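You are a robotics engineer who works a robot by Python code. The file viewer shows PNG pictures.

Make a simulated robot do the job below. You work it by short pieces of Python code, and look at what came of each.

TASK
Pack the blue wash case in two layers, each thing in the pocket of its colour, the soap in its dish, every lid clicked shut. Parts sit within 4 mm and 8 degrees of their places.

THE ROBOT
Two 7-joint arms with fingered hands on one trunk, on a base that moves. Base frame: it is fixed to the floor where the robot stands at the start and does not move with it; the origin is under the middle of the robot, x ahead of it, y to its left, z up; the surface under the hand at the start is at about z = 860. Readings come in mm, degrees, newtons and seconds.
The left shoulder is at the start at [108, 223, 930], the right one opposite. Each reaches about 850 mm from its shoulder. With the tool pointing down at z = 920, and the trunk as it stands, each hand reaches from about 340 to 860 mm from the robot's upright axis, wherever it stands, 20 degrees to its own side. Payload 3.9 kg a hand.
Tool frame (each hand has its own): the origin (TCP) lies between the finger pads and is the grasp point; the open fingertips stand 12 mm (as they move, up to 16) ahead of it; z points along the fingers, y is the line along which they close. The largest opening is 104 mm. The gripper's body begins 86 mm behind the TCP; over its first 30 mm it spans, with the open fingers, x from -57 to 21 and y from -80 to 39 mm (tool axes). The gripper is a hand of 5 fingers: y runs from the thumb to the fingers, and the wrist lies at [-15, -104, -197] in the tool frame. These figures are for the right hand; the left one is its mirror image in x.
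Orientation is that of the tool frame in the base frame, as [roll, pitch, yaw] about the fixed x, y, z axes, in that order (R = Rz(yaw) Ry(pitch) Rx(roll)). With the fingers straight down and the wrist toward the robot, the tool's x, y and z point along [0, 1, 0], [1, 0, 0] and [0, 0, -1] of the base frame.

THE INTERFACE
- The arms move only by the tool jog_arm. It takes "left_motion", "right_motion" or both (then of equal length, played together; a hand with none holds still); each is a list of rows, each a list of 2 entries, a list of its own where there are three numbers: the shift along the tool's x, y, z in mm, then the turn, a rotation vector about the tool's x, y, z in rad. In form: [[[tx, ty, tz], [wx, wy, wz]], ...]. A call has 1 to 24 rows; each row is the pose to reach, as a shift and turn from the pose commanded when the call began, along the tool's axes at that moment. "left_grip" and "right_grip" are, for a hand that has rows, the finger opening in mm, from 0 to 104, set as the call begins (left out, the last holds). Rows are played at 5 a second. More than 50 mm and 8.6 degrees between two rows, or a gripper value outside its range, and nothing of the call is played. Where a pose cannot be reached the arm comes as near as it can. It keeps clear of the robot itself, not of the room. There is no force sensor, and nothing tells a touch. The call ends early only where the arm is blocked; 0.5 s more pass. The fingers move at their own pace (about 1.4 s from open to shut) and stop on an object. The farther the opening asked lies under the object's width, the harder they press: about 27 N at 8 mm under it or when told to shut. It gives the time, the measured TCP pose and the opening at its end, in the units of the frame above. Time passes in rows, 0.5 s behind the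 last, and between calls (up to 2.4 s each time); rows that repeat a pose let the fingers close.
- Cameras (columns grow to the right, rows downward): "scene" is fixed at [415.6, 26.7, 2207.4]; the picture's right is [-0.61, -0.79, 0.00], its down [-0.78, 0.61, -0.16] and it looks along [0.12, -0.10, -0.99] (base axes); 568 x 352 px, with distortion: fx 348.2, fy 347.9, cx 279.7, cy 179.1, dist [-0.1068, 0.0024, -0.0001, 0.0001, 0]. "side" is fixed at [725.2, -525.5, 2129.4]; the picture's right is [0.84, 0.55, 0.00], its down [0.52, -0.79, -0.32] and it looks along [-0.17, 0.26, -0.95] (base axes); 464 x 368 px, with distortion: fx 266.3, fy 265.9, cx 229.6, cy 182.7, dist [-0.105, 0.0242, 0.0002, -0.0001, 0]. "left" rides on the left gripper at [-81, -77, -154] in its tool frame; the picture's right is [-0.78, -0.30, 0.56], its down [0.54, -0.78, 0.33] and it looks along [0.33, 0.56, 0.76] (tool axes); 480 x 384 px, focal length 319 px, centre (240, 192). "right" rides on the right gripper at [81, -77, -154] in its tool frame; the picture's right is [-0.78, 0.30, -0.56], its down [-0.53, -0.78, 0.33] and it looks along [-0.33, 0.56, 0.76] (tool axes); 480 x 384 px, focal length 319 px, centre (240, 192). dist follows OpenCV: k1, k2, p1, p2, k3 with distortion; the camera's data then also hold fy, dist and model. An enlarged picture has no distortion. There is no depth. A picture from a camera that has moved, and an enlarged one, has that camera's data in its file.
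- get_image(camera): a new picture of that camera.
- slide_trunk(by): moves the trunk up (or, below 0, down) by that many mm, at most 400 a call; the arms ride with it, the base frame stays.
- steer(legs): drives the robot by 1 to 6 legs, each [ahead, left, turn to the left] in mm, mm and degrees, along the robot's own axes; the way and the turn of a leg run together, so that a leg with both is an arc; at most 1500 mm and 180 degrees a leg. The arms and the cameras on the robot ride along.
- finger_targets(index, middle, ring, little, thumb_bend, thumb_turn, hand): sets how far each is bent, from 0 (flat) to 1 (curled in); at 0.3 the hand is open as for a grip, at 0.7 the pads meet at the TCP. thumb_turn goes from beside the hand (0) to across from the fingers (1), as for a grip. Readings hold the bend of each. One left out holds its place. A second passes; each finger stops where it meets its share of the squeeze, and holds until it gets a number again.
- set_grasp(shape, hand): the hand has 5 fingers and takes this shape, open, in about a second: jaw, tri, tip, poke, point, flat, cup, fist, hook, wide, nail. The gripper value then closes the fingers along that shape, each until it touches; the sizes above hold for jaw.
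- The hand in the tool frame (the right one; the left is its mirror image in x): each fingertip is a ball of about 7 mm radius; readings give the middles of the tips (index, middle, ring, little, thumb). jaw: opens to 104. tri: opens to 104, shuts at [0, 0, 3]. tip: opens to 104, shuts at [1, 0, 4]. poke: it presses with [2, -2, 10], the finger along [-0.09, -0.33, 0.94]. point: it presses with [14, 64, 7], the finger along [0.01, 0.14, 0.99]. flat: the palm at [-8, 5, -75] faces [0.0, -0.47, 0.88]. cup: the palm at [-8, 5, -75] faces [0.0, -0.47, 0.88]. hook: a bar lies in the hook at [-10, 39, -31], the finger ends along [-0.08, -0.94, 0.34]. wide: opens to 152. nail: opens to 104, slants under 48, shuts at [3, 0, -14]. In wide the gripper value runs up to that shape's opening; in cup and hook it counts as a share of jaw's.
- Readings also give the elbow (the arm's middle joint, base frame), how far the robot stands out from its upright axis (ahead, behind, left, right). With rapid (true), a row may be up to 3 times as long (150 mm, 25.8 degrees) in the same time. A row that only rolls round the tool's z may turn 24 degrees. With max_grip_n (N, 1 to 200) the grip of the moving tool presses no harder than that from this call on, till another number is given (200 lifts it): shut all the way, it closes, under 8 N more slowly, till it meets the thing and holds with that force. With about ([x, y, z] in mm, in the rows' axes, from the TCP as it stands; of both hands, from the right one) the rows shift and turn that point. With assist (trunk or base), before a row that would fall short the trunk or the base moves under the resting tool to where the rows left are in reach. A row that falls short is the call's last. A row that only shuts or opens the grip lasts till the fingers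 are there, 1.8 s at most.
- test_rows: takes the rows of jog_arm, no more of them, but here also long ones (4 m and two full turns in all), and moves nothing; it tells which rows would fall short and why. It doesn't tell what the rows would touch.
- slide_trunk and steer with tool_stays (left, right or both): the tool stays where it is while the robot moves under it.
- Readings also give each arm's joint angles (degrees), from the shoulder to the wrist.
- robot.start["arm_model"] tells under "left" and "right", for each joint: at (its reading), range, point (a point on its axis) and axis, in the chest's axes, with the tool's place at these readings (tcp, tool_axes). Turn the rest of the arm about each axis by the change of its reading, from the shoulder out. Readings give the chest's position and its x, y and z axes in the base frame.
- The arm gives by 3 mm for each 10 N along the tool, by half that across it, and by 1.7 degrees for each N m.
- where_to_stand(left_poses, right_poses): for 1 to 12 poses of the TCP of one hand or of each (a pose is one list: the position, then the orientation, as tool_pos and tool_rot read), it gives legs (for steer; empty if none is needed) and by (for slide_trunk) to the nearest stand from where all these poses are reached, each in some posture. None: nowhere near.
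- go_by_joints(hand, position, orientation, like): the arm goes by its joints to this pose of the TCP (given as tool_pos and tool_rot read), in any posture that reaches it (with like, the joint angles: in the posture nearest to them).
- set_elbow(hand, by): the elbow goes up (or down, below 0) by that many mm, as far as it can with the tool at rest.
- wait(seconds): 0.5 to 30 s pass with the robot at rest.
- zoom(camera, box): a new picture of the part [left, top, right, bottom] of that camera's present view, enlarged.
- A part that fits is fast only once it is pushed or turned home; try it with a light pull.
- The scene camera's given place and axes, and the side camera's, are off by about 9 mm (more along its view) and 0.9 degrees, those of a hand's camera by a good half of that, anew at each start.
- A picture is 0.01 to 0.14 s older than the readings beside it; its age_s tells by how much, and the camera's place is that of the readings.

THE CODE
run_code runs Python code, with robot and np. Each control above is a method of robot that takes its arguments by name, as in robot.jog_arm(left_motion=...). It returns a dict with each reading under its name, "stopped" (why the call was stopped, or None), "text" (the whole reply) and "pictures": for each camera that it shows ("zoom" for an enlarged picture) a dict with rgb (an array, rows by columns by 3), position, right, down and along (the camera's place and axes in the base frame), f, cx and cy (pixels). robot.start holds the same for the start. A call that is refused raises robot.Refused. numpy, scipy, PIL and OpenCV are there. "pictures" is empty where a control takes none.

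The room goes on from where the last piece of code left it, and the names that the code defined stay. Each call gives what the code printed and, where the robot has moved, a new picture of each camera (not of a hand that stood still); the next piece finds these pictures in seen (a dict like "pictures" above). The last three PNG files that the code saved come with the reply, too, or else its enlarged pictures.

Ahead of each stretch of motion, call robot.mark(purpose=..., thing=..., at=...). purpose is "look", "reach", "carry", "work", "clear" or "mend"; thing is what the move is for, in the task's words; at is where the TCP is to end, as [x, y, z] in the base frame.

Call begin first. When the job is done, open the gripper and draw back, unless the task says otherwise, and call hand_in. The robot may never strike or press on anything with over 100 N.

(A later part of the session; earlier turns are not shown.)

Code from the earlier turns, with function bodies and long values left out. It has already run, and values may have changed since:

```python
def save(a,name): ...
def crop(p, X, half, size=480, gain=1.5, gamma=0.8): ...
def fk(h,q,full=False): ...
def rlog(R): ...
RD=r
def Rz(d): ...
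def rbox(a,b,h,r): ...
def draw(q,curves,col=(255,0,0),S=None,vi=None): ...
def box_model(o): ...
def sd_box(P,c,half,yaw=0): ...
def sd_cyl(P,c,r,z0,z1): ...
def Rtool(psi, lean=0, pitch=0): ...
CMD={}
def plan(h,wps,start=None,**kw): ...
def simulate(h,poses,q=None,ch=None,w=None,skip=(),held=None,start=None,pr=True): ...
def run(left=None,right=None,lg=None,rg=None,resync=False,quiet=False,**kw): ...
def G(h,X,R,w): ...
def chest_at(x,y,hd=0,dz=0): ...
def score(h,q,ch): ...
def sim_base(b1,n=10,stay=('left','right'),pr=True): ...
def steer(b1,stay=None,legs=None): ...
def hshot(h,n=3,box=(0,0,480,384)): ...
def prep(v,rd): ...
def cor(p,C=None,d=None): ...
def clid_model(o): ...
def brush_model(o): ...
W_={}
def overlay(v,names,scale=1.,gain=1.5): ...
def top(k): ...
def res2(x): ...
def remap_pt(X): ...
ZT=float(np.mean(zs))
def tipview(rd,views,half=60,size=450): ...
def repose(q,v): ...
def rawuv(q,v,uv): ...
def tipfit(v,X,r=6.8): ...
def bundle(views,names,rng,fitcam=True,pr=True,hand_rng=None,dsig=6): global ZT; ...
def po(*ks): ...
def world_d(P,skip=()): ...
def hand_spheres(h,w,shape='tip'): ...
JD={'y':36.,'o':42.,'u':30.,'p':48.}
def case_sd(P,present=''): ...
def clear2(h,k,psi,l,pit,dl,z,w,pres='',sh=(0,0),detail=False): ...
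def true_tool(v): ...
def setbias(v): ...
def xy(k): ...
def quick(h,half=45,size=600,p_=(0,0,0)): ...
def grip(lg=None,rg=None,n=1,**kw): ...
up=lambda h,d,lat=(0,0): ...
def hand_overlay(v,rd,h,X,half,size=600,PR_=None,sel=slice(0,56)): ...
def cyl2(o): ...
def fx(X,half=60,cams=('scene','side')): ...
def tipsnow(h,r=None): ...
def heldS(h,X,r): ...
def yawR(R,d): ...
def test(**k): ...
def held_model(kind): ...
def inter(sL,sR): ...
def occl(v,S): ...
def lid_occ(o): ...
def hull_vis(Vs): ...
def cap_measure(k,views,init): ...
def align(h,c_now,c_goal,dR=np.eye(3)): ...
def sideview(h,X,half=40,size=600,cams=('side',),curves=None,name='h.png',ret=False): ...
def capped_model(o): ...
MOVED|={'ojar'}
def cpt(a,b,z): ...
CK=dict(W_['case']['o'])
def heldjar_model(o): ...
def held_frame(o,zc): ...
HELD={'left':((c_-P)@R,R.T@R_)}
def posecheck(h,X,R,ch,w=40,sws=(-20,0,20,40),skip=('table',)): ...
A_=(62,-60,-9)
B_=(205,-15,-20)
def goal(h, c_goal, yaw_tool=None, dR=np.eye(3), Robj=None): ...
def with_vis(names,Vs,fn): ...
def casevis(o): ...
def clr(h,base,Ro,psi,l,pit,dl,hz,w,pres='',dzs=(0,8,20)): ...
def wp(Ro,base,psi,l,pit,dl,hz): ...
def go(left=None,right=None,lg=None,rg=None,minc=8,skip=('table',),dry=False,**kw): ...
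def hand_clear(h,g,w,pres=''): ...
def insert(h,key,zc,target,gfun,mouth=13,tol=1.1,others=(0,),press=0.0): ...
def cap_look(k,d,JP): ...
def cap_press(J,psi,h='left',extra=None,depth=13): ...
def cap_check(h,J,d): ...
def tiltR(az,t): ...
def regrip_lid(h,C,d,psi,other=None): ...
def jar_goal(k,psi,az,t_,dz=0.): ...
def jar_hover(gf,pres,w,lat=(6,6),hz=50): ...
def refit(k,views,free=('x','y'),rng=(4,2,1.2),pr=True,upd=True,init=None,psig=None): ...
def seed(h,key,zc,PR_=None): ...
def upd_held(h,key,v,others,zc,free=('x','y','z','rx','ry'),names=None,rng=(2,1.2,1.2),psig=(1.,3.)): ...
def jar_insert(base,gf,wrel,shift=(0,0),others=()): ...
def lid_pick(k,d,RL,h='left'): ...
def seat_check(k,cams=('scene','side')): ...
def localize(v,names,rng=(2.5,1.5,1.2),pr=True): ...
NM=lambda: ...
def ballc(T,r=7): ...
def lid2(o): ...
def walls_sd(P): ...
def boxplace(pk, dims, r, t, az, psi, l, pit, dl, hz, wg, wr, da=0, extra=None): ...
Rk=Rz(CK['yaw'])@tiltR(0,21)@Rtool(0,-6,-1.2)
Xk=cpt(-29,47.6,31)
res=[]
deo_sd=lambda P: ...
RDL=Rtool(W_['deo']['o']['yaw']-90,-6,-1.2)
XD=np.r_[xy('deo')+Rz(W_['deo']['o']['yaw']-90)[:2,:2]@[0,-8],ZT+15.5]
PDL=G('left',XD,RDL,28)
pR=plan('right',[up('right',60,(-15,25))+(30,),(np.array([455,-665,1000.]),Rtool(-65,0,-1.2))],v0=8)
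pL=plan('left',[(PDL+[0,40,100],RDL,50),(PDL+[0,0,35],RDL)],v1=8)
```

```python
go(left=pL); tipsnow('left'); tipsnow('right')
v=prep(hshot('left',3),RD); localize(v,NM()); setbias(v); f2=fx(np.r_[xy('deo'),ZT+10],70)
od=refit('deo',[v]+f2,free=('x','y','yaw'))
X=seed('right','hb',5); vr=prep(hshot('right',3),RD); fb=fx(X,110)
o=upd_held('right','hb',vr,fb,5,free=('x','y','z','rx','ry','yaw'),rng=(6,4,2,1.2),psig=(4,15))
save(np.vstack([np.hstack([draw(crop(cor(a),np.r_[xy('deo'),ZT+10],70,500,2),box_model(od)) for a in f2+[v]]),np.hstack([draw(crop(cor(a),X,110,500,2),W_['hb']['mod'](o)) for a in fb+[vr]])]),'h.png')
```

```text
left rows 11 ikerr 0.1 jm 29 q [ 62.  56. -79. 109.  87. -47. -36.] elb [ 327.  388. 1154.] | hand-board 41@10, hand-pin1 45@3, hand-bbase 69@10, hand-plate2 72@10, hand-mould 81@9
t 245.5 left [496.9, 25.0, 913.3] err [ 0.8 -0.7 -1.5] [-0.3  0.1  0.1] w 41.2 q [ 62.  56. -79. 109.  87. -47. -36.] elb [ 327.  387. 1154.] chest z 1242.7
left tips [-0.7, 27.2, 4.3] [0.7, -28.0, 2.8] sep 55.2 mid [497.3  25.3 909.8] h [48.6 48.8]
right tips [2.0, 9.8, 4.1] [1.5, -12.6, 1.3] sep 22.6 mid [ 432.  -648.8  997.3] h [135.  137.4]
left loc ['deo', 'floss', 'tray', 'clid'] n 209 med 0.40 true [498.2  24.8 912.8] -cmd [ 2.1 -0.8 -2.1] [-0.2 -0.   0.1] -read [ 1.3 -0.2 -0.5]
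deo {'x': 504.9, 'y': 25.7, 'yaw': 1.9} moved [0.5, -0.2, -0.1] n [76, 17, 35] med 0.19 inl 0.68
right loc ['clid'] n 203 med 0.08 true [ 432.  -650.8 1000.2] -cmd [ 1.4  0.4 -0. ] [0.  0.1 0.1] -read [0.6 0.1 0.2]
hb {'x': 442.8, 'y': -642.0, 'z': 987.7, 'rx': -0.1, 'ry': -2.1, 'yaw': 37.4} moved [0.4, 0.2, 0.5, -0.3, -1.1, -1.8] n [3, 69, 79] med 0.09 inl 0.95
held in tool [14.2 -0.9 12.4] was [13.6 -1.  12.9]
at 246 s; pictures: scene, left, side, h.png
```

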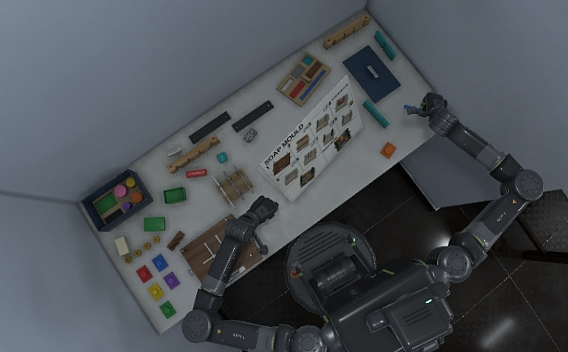

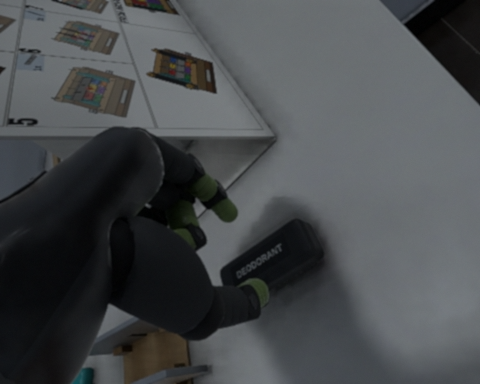

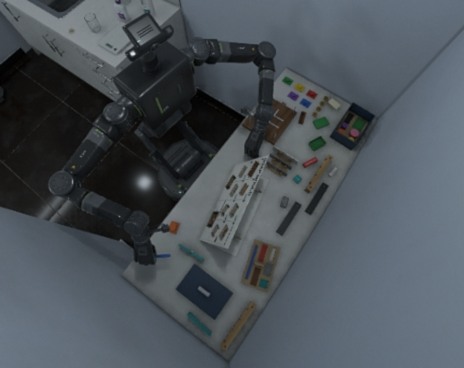

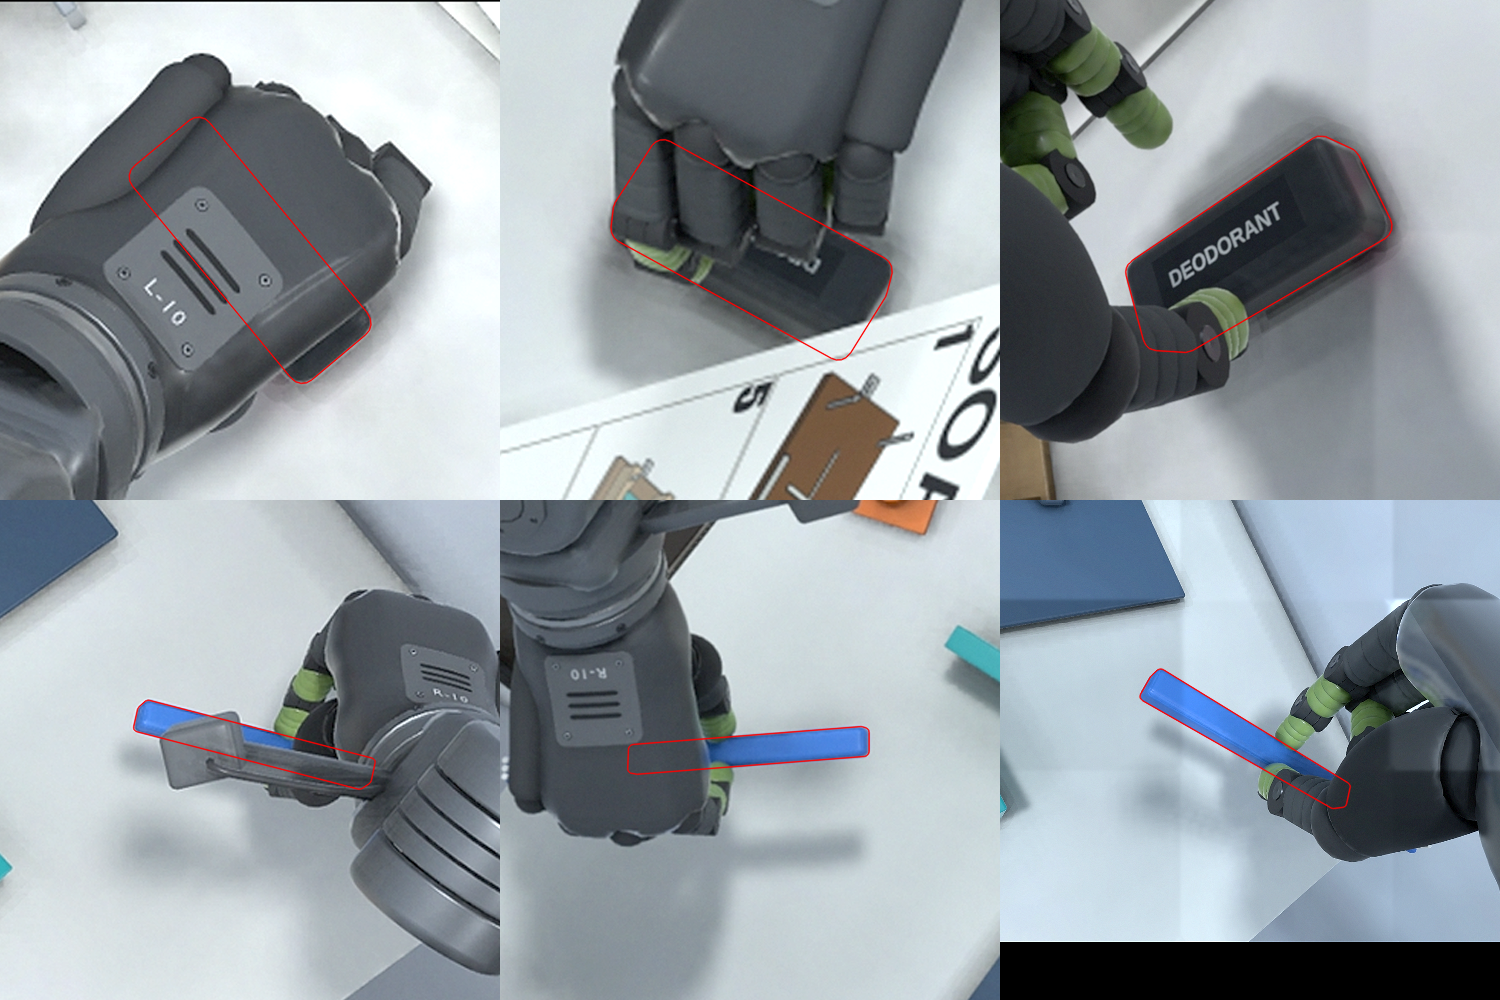

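```python
for l,dl in((-8,0),(-8,-3),(-10,0),(-10,-3)):
    t=21; Ro=tiltR(0,t); R=Ro@Rtool(0,l,-1.2); S=hand_spheres('left',35); mid=(S[0,:3]+S[13,:3])/2; Pc=np.array([-35.3,55.6,15.5])+Ro@[3,dl,15.5]+(S[:,:3]-mid)@R.T
    print(l,dl,(sd_box(Pc,[0,108.5,40],[70.8,2.5,40])-S[:,3]).min().round(1))
W_['deo']['o'].update(x=504.6,y=25.8,yaw=2.0)
v['d']=np.zeros(6); localize(v,['deo']); setbias(v)
RDL=Rtool(2.0-90,-10,-1.2); XD=np.r_[xy('deo')+Rz(-88)[:2,:2]@[0,-2],ZT+15.3]; PDL=G('left',XD,RDL,28)
run(left=plan('left',[(PDL,RDL)],v0=10,v1=4,acc=4)); tipsnow('left')
v=prep(hshot('left',2),RD); P,R=localize(v,['deo']); T=P+np.array(RD['left_fingertips'])[[0,4]]@R.T; print((T-np.r_[xy('deo'),ZT])@Rz(2.0))
save(draw(crop(cor(v),XD,55,600,2),box_model(W_['deo']['o'])+ballc(T)),'h.png')
```

```text
-8 0 4.2
-8 -3 7.2
-10 0 6.2
-10 -3 9.2
left loc ['deo'] n 74 med 0.32 true [498.2  25.  913. ] -cmd [-0.1  0.1  0.3] [-0.  0.  0.] -read [ 1.3 -0.  -0.3]
t 246.8 left [502.8, 25.9, 880.1] err [0.8 0.1 0.5] [ 0.1  0.2 -0.1] w 41.2 q [ 58.  55. -80. 108.  80. -42. -36.] elb [ 322.  387. 1140.] chest z 1242.7
left tips [-0.7, 27.2, 4.3] [0.7, -28.0, 2.8] sep 55.2 mid [503.4  26.3 876.6] h [15.2 15.9]
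left loc ['deo'] n 63 med 0.07 true [501.   25.8 879.8] -cmd [-1.   0.1  0.2] [ 0.1  0.3 -0.1] -read [-1.8 -0.1 -0.3]
[[ -3.6 -27.1  14.9]
 [ -2.4  28.1  15.6]]
at 247 s; pictures: scene, left, side, h.png
```

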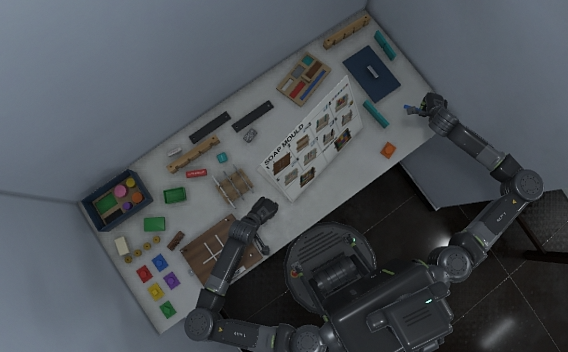

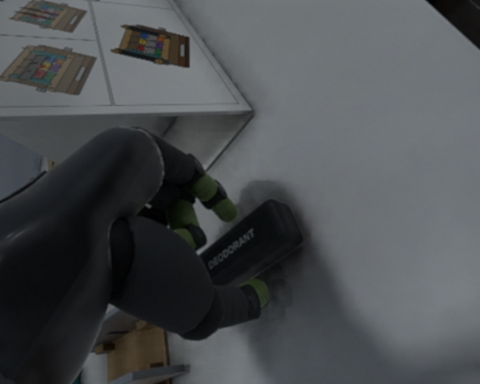

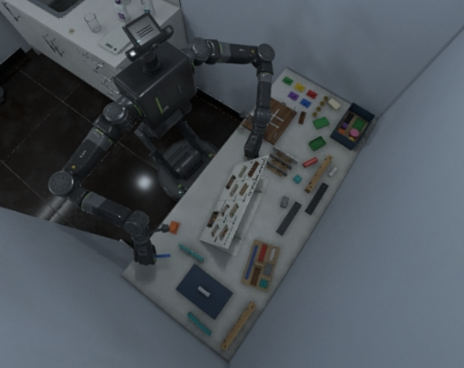

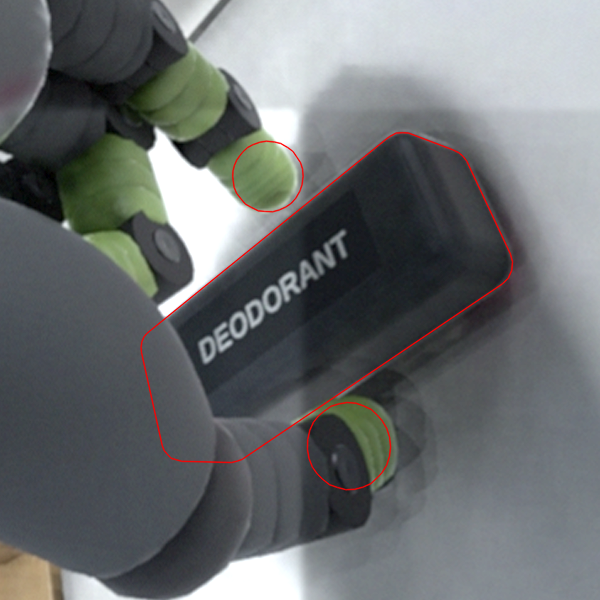

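```python
grip(lg=10,max_grip_n=16); tipsnow('left')
HELD['left']=((np.r_[xy('deo'),ZT]-P)@R,R.T@Rz(2.0)); MOVED.add('deo')
if not 18<RD['left_gripper_width']<30: raise RuntimeError('width')
# brush goal: handle centre such that the pinch is at (490,45), hand heading 42
t_,Rr=HELD['right']; R_=Rtool(42,0,-0.8); yb=np.degrees(np.arctan2((R_@Rr)[1,0],(R_@Rr)[0,0])); cB_=np.array([490,45.,ZT+.3])+Rz(yb)@[13,0,0]; gB=goal('right',cB_,Robj=Rz(yb)); print(yb,gB[0])
pL=plan('left',[up('left',110,(0,0))+(30,),(np.array([530,170,1035.]),Rtool(-45,-10,-1.2),60),(np.array([590,310,1030.]),Rtool(0,-10,-1.2))],v0=5)
pR=[CMD['right']]*2+plan('right',[(np.array([395,-400,1000.]),Rtool(-15,0,-1.2),80),(np.array([385,-130,990.]),Rtool(25,0,-1.2),60),(gB[0]+[-35,-10,85],gB[1],30),(gB[0]+[0,0,28],gB[1])],v1=8)
brs=np.array([np.r_[t_+Rr@[s,0,5],8] for s in(-105,-80,-50,50)])
simulate('right',pR,w=12,held=brs,skip=('table',))
go(left=pL,right=pR,dry=True); print(len(pL),len(pR))
```

```text
t 248.1 left [501.9, 26.5, 879.0] err [-0.1  0.7 -0.6] [ 0.1  0.2 -0.1] w 24.3 q [ 58.  55. -80. 108.  80. -42. -36.] elb [ 322.  387. 1140.] chest z 1242.7
left tips [0.2, 19.5, 3.7] [0.3, -18.1, 3.2] sep 37.6 mid [502.8  25.8 875.7] h [14.7 14.5]
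133.4644233458582 [491.   44.8 874.2]
right rows 22 ikerr 0.2 jm 2 q [  76.    2. -100.   90. -134.   54. -129.] elb [ 358. -322. 1159.] | hand-board 2@18, hand-bbase 36@21, hand-mould 43@21, hand-plate2 46@21, hand-rackbase 51@21
left rows 17 ikerr 0.1 jm 21 q [ 70.  81. -71. 111.  54. -67.  42.] elb [ 232.  463. 1224.] | hand-board 44@1, hand-plate2 50@0, hand-bbase 58@0, hand-plate1 64@0, hand-pin2 69@0
right rows 22 ikerr 0.2 jm 2 q [  76.    2. -100.   90. -134.   54. -129.] elb [ 358. -322. 1159.] | hand-board 56@17, hand-plate2 61@21, hand-plate1 65@21, hand-mould 75@21, hand-plateW 76@21
NOT RUN []
17 22
at 248 s; pictures: scene, left, side
```

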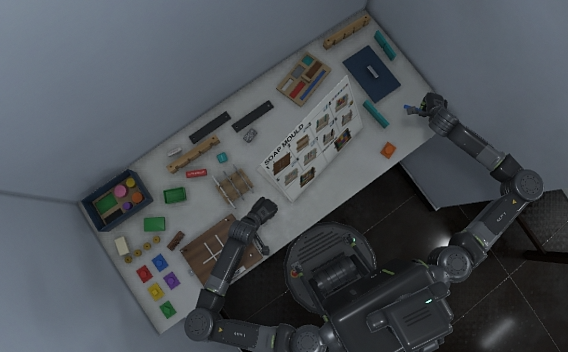

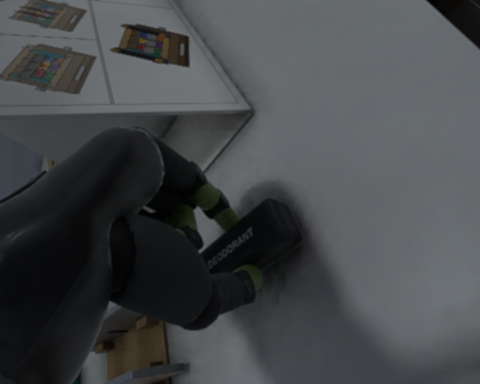

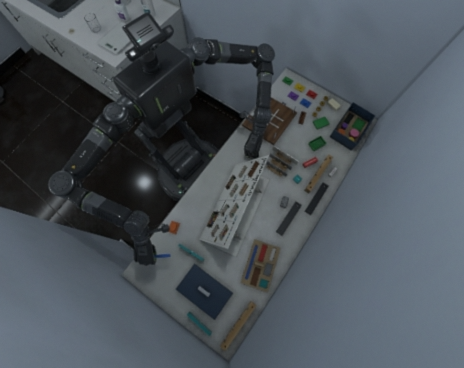

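```python
gB=goal('right',cB_+[-3,6,0],Robj=Rz(yb))
pR=[CMD['right']]*2+plan('right',[(np.array([395,-400,990.]),Rtool(-15,0,-1.2),80),(np.array([385,-130,975.]),Rtool(22,0,-1.2),60),(np.array([415,35,955.]),Rtool(36,0,-1.2),50),(gB[0]+[-8,3,50],gB[1],20),(gB[0]+[0,0,28],gB[1])],v1=8)
s_=simulate('right',pR,w=12,held=brs,skip=('table',))
if min(v_[0] for v_ in s_['best'].values())>15:
    robot.mark(purpose='carry',thing='deodorant',at=[590,310,1030])
    go(left=pL,right=pR); tipsnow('left'); tipsnow('right')
    X=seed('right','hb',5); vr=prep(hshot('right',3),RD); fb=fx(X,110)
    o=upd_held('right','hb',vr,fb,5,free=('x','y','z','rx','ry','yaw'),rng=(4,2,1.2),psig=(4,15))
    save(np.hstack([draw(crop(cor(a),X,110,520,2),W_['hb']['mod'](o)) for a in fb+[vr]]),'h.png')
```

```text
right rows 22 ikerr 0.2 jm 3 q [  76.    1. -100.   90. -134.   55. -128.] elb [ 359. -317. 1159.] | hand-board 18@18, hand-mould 37@21, hand-bbase 41@21, hand-plate2 43@21, hand-rackbase 51@21
left rows 17 ikerr 0.1 jm 21 q [ 70.  81. -71. 111.  54. -67.  42.] elb [ 232.  463. 1224.] | hand-board 44@1, hand-plate2 50@0, hand-bbase 58@0, hand-plate1 64@0, hand-pin2 69@0
right rows 22 ikerr 0.2 jm 3 q [  76.    1. -100.   90. -134.   55. -128.] elb [ 359. -317. 1159.] | hand-plate2 63@21, hand-board 65@21, hand-plate1 66@21, hand-mould 69@21, hand-plateW 75@21
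t 253.8 left [590.5, 309.6, 1031.6] err [ 0.5 -0.4  1.6] [ 0.3 -0.2 -0.1] w 25.0 q [ 72.  80. -73. 111.  54. -67.  42.] elb [ 232.  462. 1226.] chest z 1242.6
t 253.8 right [488.0, 50.4, 902.1] err [ 0.  -0.4 -0.1] [-0.   0.1 -0.2] w 10.2 q [  77.    1. -101.   90. -134.   54. -127.] elb [ 353. -318. 1162.] chest z 1242.6
left tips [0.2, 19.5, 3.7] [0.3, -18.1, 3.2] sep 37.6 mid [ 591.3  310.5 1028.3] h [167.4 167. ]
right tips [2.0, 9.8, 4.1] [0.9, -11.4, 3.1] sep 21.3 mid [486.5  50.9 898.5] h [36.8 38. ]
right loc ['dish', 'paste', 'bar1'] n 274 med 0.09 true [487.7  51.2 901.2] -cmd [-0.3  0.3 -1. ] [-0.   0.2 -0.2] -read [-0.3  0.8 -0.9]
hb {'x': 477.6, 'y': 61.3, 'z': 888.2, 'rx': -0.2, 'ry': 4.5, 'yaw': 134.0} moved [-0.2, 0.5, -0.2, -0.2, 4.3, 0.8] n [49, 28, 78] med 0.08 inl 0.95
held in tool [14.9 -1.  12.6] was [14.2 -0.9 12.4]
at 254 s; pictures: scene, right, left, side, h.png
```

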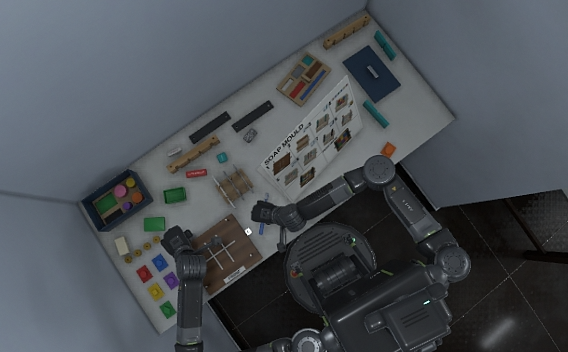

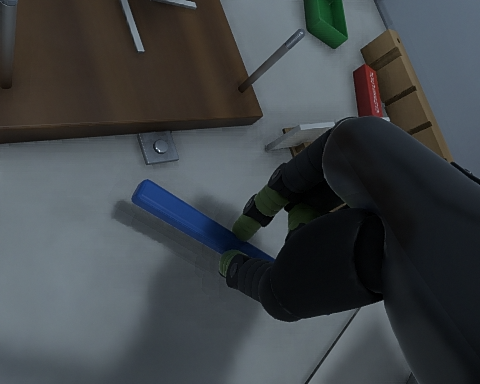

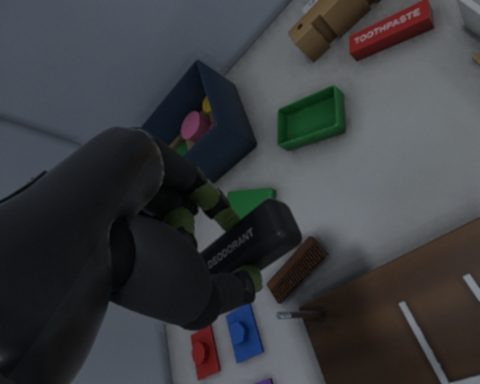

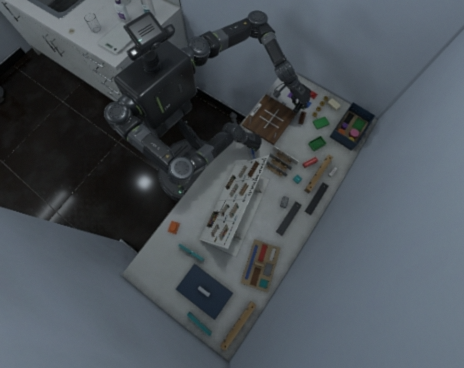

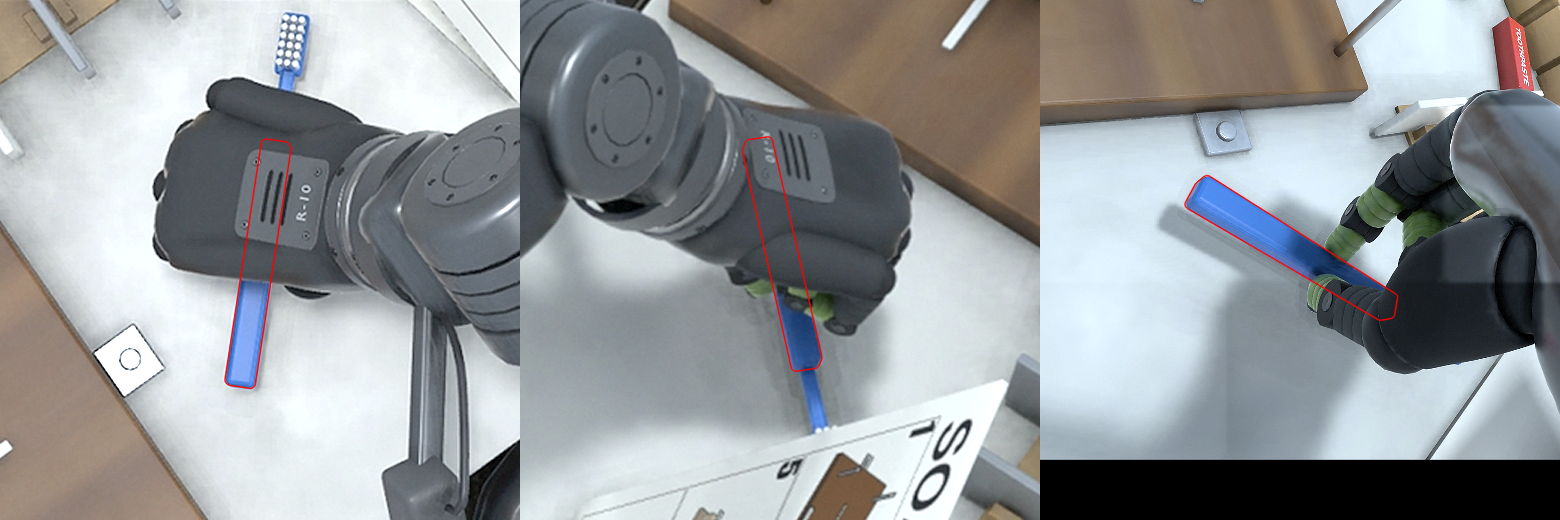

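```python
robot.mark(purpose='carry',thing='toothbrush',at=(CMD['right'][0]-[0,0,27]).tolist())
run(right=plan('right',[up('right',-26.6)],v0=10,v1=3,acc=4))
robot.mark(purpose='clear',thing='toothbrush',at=[440,-660,1000])
run(right=[CMD['right']],rg=28); tipsnow('right')
vr=prep(hshot('right',2),RD); P,R=localize(vr,NM()); X=seed('right','hb',5,(P,R))
ob=refit('brush',[vr]+fx(X,100),init=dict(x=X[0],y=X[1],yaw=W_['hb']['o']['yaw']),free=('x','y','yaw'),rng=(4,2,1.2))
save(draw(crop(cor(vr),np.r_[xy('brush'),ZT+5],70,600,2),brush_model(ob)),'h.png')
B2_=(250,5,-20)
pR=plan('right',[up('right',30,(-1,0))+(15,),up('right',85,(-35,-10))+(30,),(np.array([385,-140,1000.]),Rtool(20,0,-1.2),80),(np.array([400,-430,1000.]),Rtool(-25,0,-1.2),80),(np.array([410,-640,1000.]),Rtool(-60,0,-1.2))],v0=6)
go(right=pR,dry=True)
```

```text
t 254.9 right [487.6, 50.8, 874.5] err [-0.1 -0.4 -0.1] [-0.  -0.1 -0. ] w 10.2 q [  74.    1. -102.   88. -137.   52. -127.] elb [ 354. -315. 1148.] chest z 1242.6
t 256.4 right [487.5, 50.6, 874.6] err [-0.2 -0.6 -0. ] [-0.  -0.1 -0. ] w 28.5 q [  74.    1. -102.   88. -137.   52. -127.] elb [ 354. -315. 1148.] chest z 1242.6
right tips [0.6, 20.9, 4.0] [0.2, -22.1, 3.2] sep 43.0 mid [486.8  50.4 871. ] h [ 9.5 10.4]
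right loc ['dish', 'paste', 'bar1'] n 299 med 0.10 true [488.9  51.1 874.9] -cmd [ 1.2 -0.1  0.2] [-0.   0.   0.1] -read [1.4 0.5 0.3]
brush {'x': 478.1, 'y': 60.7, 'yaw': 133.9} moved [-0.2, -0.5, -0.1] n [93, 48, 31] med 0.18 inl 0.95
right rows 21 ikerr 0.2 jm 2 q [  85.   84.  -94.  107. -131.   74.  -98.] elb [  48. -607. 1238.] | hand-plate2 50@0, hand-mould 56@0, hand-plate1 57@0, hand-board 59@4, hand-plateW 64@0
NOT RUN []
at 256 s; pictures: scene, right, side, h.png
```

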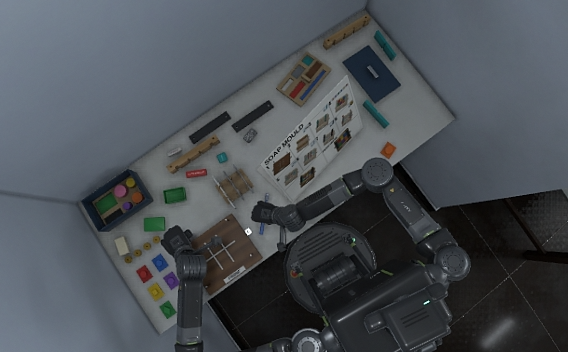

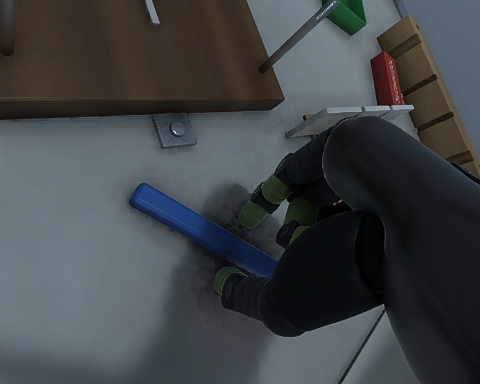

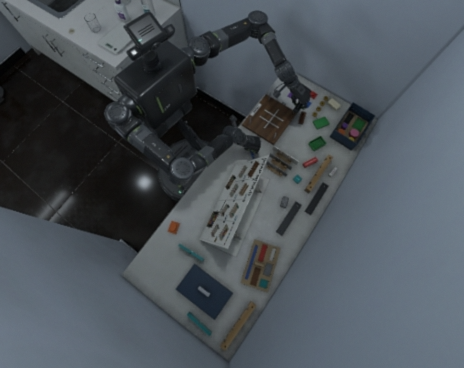

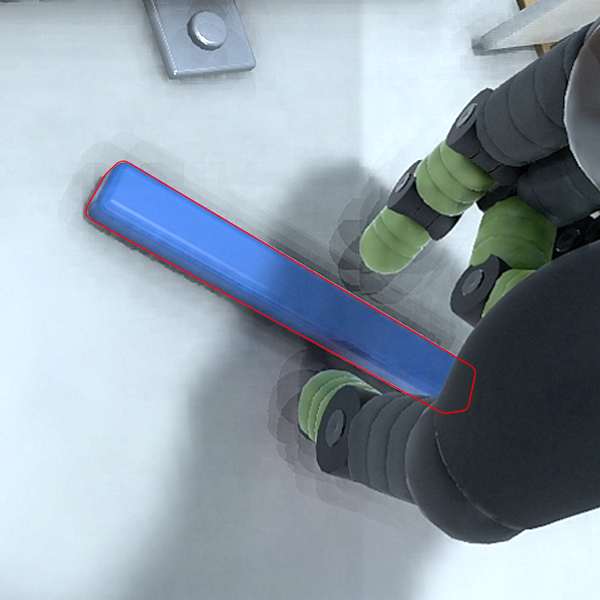

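```python
def ride(h,q,bs,w=30):
    out=[]
    for b in bs:
        ch=chest_at(*b); P,R=fk(h,q); P=ch[0]+ch[1]@(P+[4.,0,0]); R=ch[1]@R; m,c,k=score(h,q,ch); HS=hand_spheres(h,w); D=world_d(P+HS[:,:3]@R.T); kk=min(D,key=lambda k:(D[k]-HS[:,3]).min())
        out.append('%s: arm-%s %d hand-%s %d'%(b,k,c,kk,(D[kk]-HS[:,3]).min()))
    return ' | '.join(out)
C_=(250,-200,-30)
for tgt_,ps in(([330,-480,1000],-40),([330,-520,1000],-60),([350,-440,1000],-30),([300,-520,990],-60),([380,-500,1000],-50)):
    p=plan('right',[up('right',30,(-1,0))+(15,),up('right',85,(-35,-10))+(30,),(np.array([390,-140,1000.]),Rtool(20,0,-1.2),80),(np.array(tgt_,float),Rtool(ps,0,-1.2))],v0=6)
    s_=simulate('right',p,w=28,skip=('table',)); print('   ',ride('right',s_['q'],[B2_,C_,(230,-260,-35)]))
```

```text
right rows 18 ikerr 25.2 jm 0 q [  16.   94.  -31.  142. -138.   75.  -88.] elb [   5. -604. 1263.] | hand-plate2 50@0, hand-mould 56@0, hand-plate1 57@0, hand-board 58@4, hand-plateW 64@0
    (250, 5, -20): arm-chest 175 hand-teal1 104 | (250, -200, -30): arm-wallR 49 hand-wallR 80 | (230, -260, -35): arm-wallR 11 hand-wallR 14
right rows 20 ikerr 21.0 jm 0 q [  23.   88.  -34.  136. -136.   90.  -79.] elb [  16. -606. 1231.] | hand-plate2 50@0, hand-mould 56@0, hand-plate1 57@0, hand-board 58@4, hand-plateW 64@0
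    (250, 5, -20): arm-chest 198 hand-teal1 92 | (250, -200, -30): arm-wallR 44 hand-wallR 52 | (230, -260, -35): arm-wallR 5 hand-wallR -15
right rows 17 ikerr 14.0 jm 0 q [  53.   86.  -64.  142. -139.   78.  -97.] elb [  30. -606. 1226.] | hand-plate2 50@0, hand-mould 56@0, hand-plate1 57@0, hand-board 58@4, hand-plateW 64@0
    (250, 5, -20): arm-chest 161 hand-board 95 | (250, -200, -30): arm-wallR 39 hand-wallR 108 | (230, -260, -35): arm-wallR -1 hand-wallR 38
right rows 20 ikerr 29.3 jm 0 q [ -27.   75.   20.  141. -144.   97.  -89.] elb [ -26. -589. 1163.] | hand-plate2 50@0, hand-mould 56@0, hand-plate1 57@0, hand-board 58@4, hand-plateW 64@0
    (250, 5, -20): arm-chest 184 hand-teal1 100 | (250, -200, -30): arm-wallR 73 hand-wallR 62 | (230, -260, -35): arm-wallR 37 hand-wallR -3
right rows 19 ikerr 0.2 jm 1 q [  84.   82.  -94.  131. -136.   85.  -85.] elb [  58. -607. 1235.] | hand-plate2 50@0, hand-mould 56@0, hand-plate1 57@0, hand-board 58@4, hand-plateW 64@0
    (250, 5, -20): arm-board 197 hand-teal1 88 | (250, -200, -30): arm-wallR 29 hand-wallR 50 | (230, -260, -35): arm-wallR -12 hand-wallR -18
at 256 s; pictures: none, as the robot has not moved
```

```python
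setbias(vr); MOVED.discard('brush')
pR=plan('right',[up('right',30,(-1,0))+(15,),up('right',85,(-35,-10))+(30,),(np.array([395,-140,990.]),Rtool(20,0,-1.2),80),(np.array([410,-430,1000.]),Rtool(-25,0,-1.2),80),(np.array([430,-640,1000.]),Rtool(-60,0,-1.2))],v0=6)
go(right=pR)
W_['hb']['o'].update(a=77,b=27.8,h=21,r=4,zc=15); X=seed('left','hb',15); v=prep(hshot('left',3),RD); f2=fx(X+[0,0,10],70)
o=upd_held('left','hb',v,f2,15,free=('x','y','z','rx','ry','yaw'),rng=(3,2,1.2),psig=(2,5))
save(np.hstack([draw(crop(cor(a),X+[0,0,10],60,520,2),W_['hb']['mod'](o)) for a in f2+[v]]),'h.png')
out,ch=sim_base(B2_,stay=())
```

```text
right rows 21 ikerr 0.2 jm 4 q [  86.   80.  -94.  103. -131.   74.  -98.] elb [  67. -606. 1237.] | hand-plate2 49@0, hand-board 55@4, hand-mould 56@0, hand-plate1 56@0, hand-plateW 63@0
t 261.7 right [430.2, -640.8, 1000.1] err [ 0.2 -0.8  0.1] [ 0.1 -0.3 -0. ] w 28.6 q [  82.   80.  -90.  103. -131.   74.  -98.] elb [  66. -610. 1231.] chest z 1244.6
left loc ['dish', 'dishlid', 'paste', 'balm', 'comb', 'case', 'tR', 'tB', 'bar1'] n 878 med 0.10 true [ 588.8  309.3 1032.5] -cmd [-1.2 -0.7  2.5] [ 0.2 -0.1 -0.1] -read [-0.5  0.1 -0.7]
hb {'x': 589.4, 'y': 313.1, 'z': 1014.0, 'rx': 0.1, 'ry': -1.3, 'yaw': 90.1} moved [0.5, 0.2, 0.3, -0.3, -1.0, 0.1] n [29, 59, 57] med 0.15 inl 0.81
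held in tool [ 0.5  0.6 18.9] was [ 0.4 -0.2 19.1]
left q [ 72.  81. -73. 111.  54. -67.  42.] err 0.0 jm 33 (np.float64(77.20394767115911), 'arm-wallL') [ 837.  266. 1035.]
right q [  82.   80.  -90.  103. -131.   74.  -98.] err 0.0 jm 32 (np.float64(102.55297418670686), 'hand-teal1') [ 501. -637. 1005.]
at 262 s; pictures: scene, right, side, h.png
```

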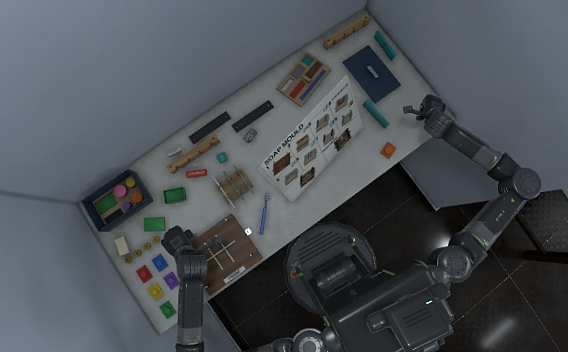

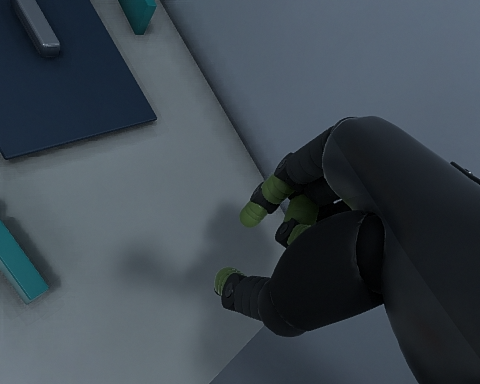

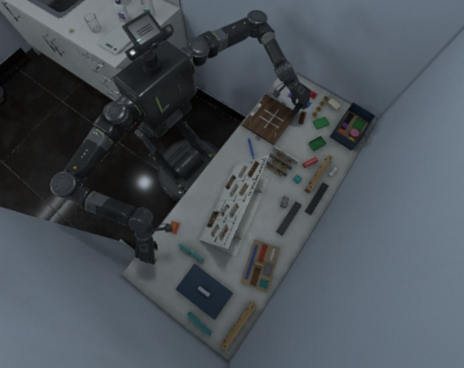

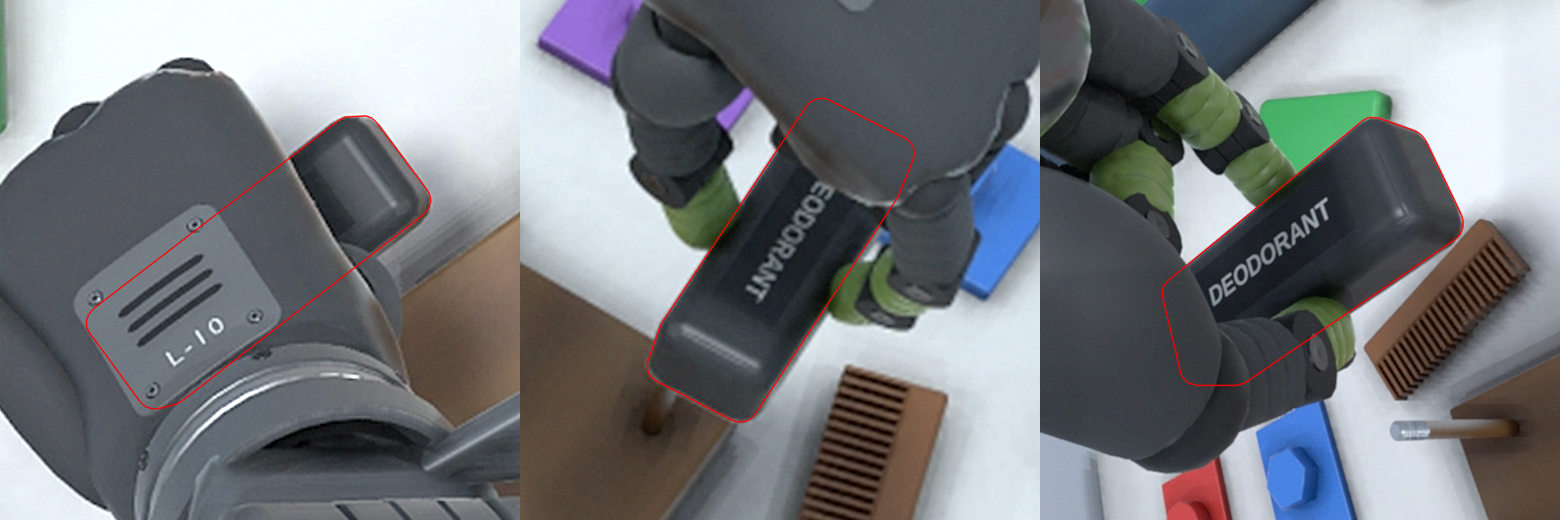

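```python
baseK=cpt(-35.0,CK['kb'],15.5); RoK=Rz(CK['yaw'])@tiltR(0,21)@Rz(90); gfK=lambda:goal('left',baseK,Robj=RoK)
robot.mark(purpose='carry',thing='deodorant',at=gfK()[0].tolist())
steer(B2_)
g=gfK(); hand_clear('left',g,24,'youp'); hand_clear('left',(g[0]+Rz(CK['yaw'])@[3,0,-1],g[1]),35,'youp')
ca=Rz(CK['yaw'])
pL=plan('left',[(g[0]+ca@[5,-25,120],g[1],40),(g[0]+ca@[10,-6,45],g[1])],v1=8)
go(left=pL+plan('left',[(g[0]+ca@[2,0,15],g[1],5),g],start=pL[-1]),minc=0,dry=True)
```

```text
base [251.0, 4.9, -20.4] stopped None chest [226.7, 14.7, 1244.0] out [508.0, 327.0, 611.0, 604.0] L [839.3, 262.5, 1031.6] R [498.8, -635.4, 1000.5]
clear [ 0.4  8.8 26.4 10.4  5.8 12.5] 9.5
clear [-2.6  6.4 24.6  8.3  4.2 13.4] 9.5
left rows 14 ikerr 0.2 jm 34 q [ 62.  76. -77.  56.  85. -57.  -6.] elb [ 536.  471. 1199.] | hand-caseN 5@13, hand-caseL 9@13, hand-caseF 34@10, hand-wallB 51@9, hand-wallL 67@13
NOT RUN []
at 264 s; pictures: scene, right, left, side
```

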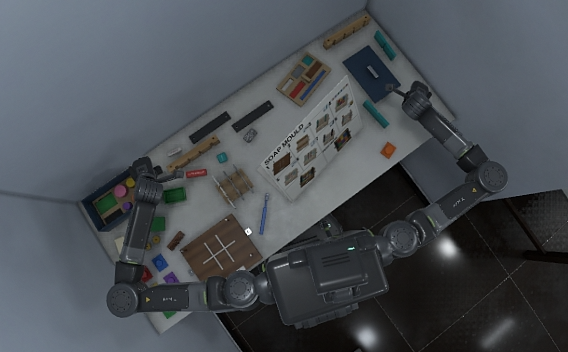

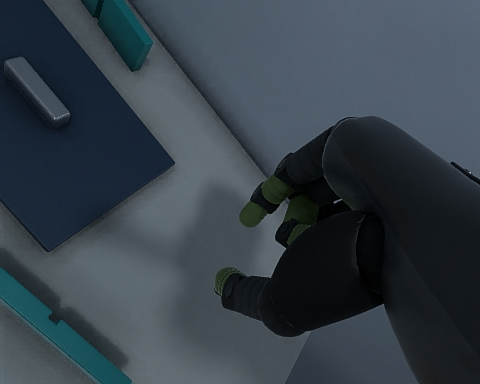

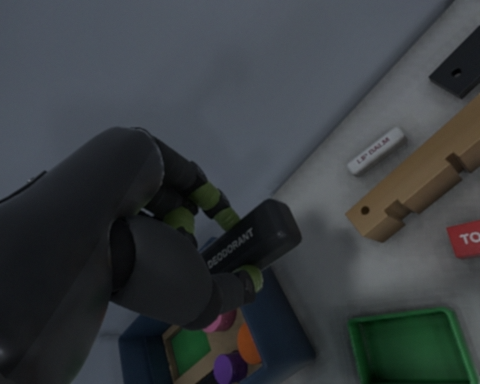

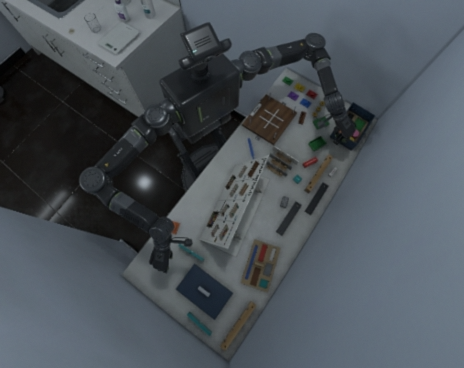

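```python
go(left=pL,minc=3); tipsnow('left')
X=seed('left','hb',15); v=prep(hshot('left',3),RD); f2=fx(X+[0,0,10],70); W_['hb']['vis']=casevis
o=upd_held('left','hb',v,f2,15,free=('x','y','z','rx','ry','yaw'),rng=(2.5,1.5,1.2),psig=(1,2.5)); hand_clear('left',gfK(),24,'youp')
pk=lambda k,z=15:[('loop',np.array([cpt(CK[k+'a']+sa*CK[k+'w']/2,CK[k+'b']+sb*CK[k+'l']/2,z) for sa,sb in((1,1),(1,-1),(-1,-1),(-1,1))]))]
save(np.hstack([draw(crop(cor(a),X+[0,0,-5],75,520,2.6),W_['hb']['mod'](o)+pk('k')) for a in f2+[v]]),'h.png')
```

```text
left rows 10 ikerr 0.2 jm 34 q [ 67.  76. -76.  57.  82. -64.  -6.] elb [ 538.  472. 1210.] | hand-caseN 20@9, hand-caseF 34@9, hand-caseL 40@9, hand-wallB 51@9, arm-wallL 67@3
t 267.0 left [864.9, 509.4, 938.8] err [ 0.6  2.6 -0.2] [ 0.2 -0.2 -0.3] w 25.0 q [ 67.  75. -74.  56.  82. -64.  -6.] elb [ 537.  471. 1210.] chest z 1244.2
left tips [0.2, 19.5, 3.7] [0.3, -18.1, 3.2] sep 37.6 mid [864.4 510.3 935.4] h [67.4 81.3]
left loc ['soap', 'case'] n 687 med 0.12 true [864.9 509.3 938.6] -cmd [ 0.6  2.6 -0.4] [ 0.2 -0.1 -0.1] -read [ 0.  -0.1 -0.2]
hb {'x': 863.8, 'y': 513.5, 'z': 918.7, 'rx': 2.9, 'ry': 21.4, 'yaw': 86.2} moved [-0.7, 0.3, -1.5, 1.4, 0.6, -0.3] n [49, 57, 59] med 0.25 inl 0.71
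held in tool [ 0.8  0.3 20.6] was [ 0.5  0.6 18.9]
clear [ 2.2 10.7 28.7 11.   6.2 13.5] 8.4
at 267 s; pictures: scene, left, side, h.png
```

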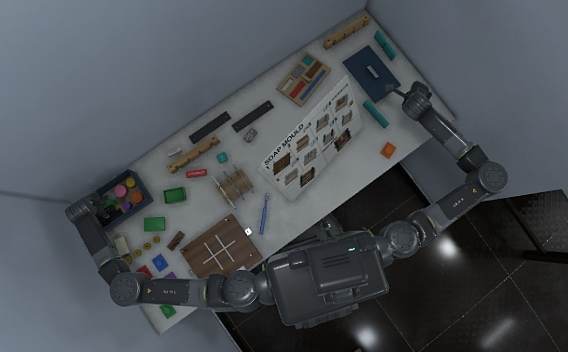

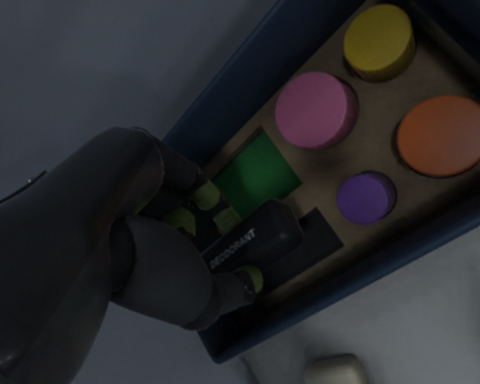

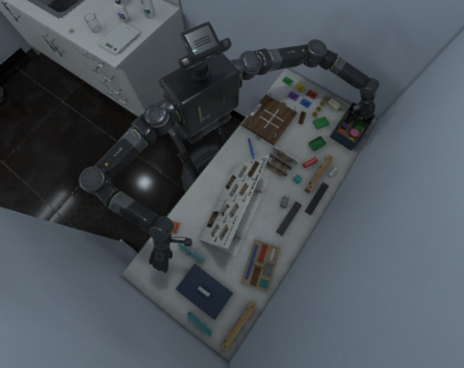

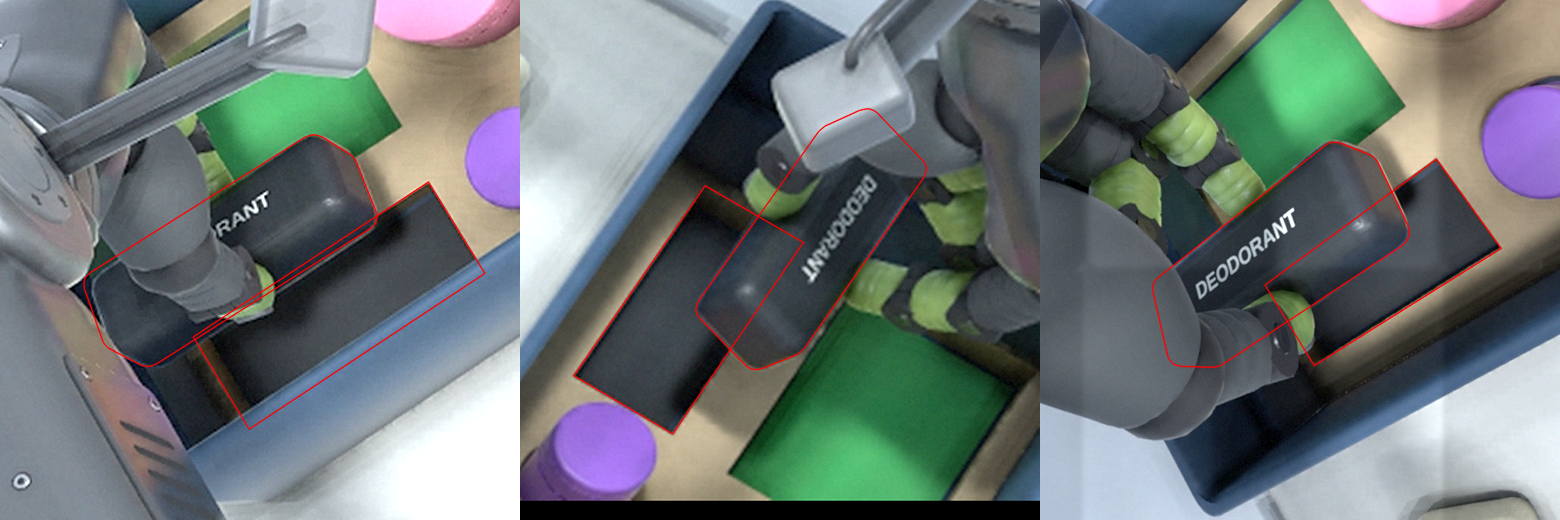

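```python
g=gfK(); run(left=plan('left',[(g[0]+ca@[3,0,20],g[1],10),(g[0]+ca@[0.5,0,7],g[1])],v0=10,v1=4,acc=5,vmax=14))
X=seed('left','hb',15); v=prep(hshot('left',3),RD); f2=fx(X+[0,0,10],70)
o=upd_held('left','hb',v,f2,15,free=('x','y','z','rx','ry','yaw'),rng=(2,1.2,1.2),psig=(1,2)); c_,R_=held_frame(o,15)
print('off',(c_-baseK)@ca,'rot',np.degrees(rlog(R_@RoK.T)))
save(np.hstack([draw(crop(cor(a),X+[0,0,5],62,560,2.6),W_['hb']['mod'](o)+pk('k')) for a in f2+[v]]),'h.png')
```

```text
t 268.4 left [854.6, 512.4, 902.4] err [-1.3 -0.7 -0.2] [-0.1  0.2  0.1] w 25.0 q [ 61.  76. -75.  55.  85. -58.  -6.] elb [ 531.  471. 1200.] chest z 1244.2
left loc ['soap', 'case'] n 606 med 0.11 true [854.8 513.  903.4] -cmd [-1.1 -0.1  0.8] [0.  0.2 0.2] -read [0.2 0.6 1. ]
hb {'x': 853.5, 'y': 516.6, 'z': 882.5, 'rx': -1.6, 'ry': 21.3, 'yaw': 86.8} moved [-0.1, -0.5, -0.8, -2.8, 0.2, 0.0] n [40, 57, 58] med 0.21 inl 0.77
held in tool [-0.4  0.4 21.1] was [ 0.8  0.3 20.6]
off [-0.8 -1.4  7. ] rot [-2.6  0.4  0.7]
at 268 s; pictures: scene, left, side, h.png
```

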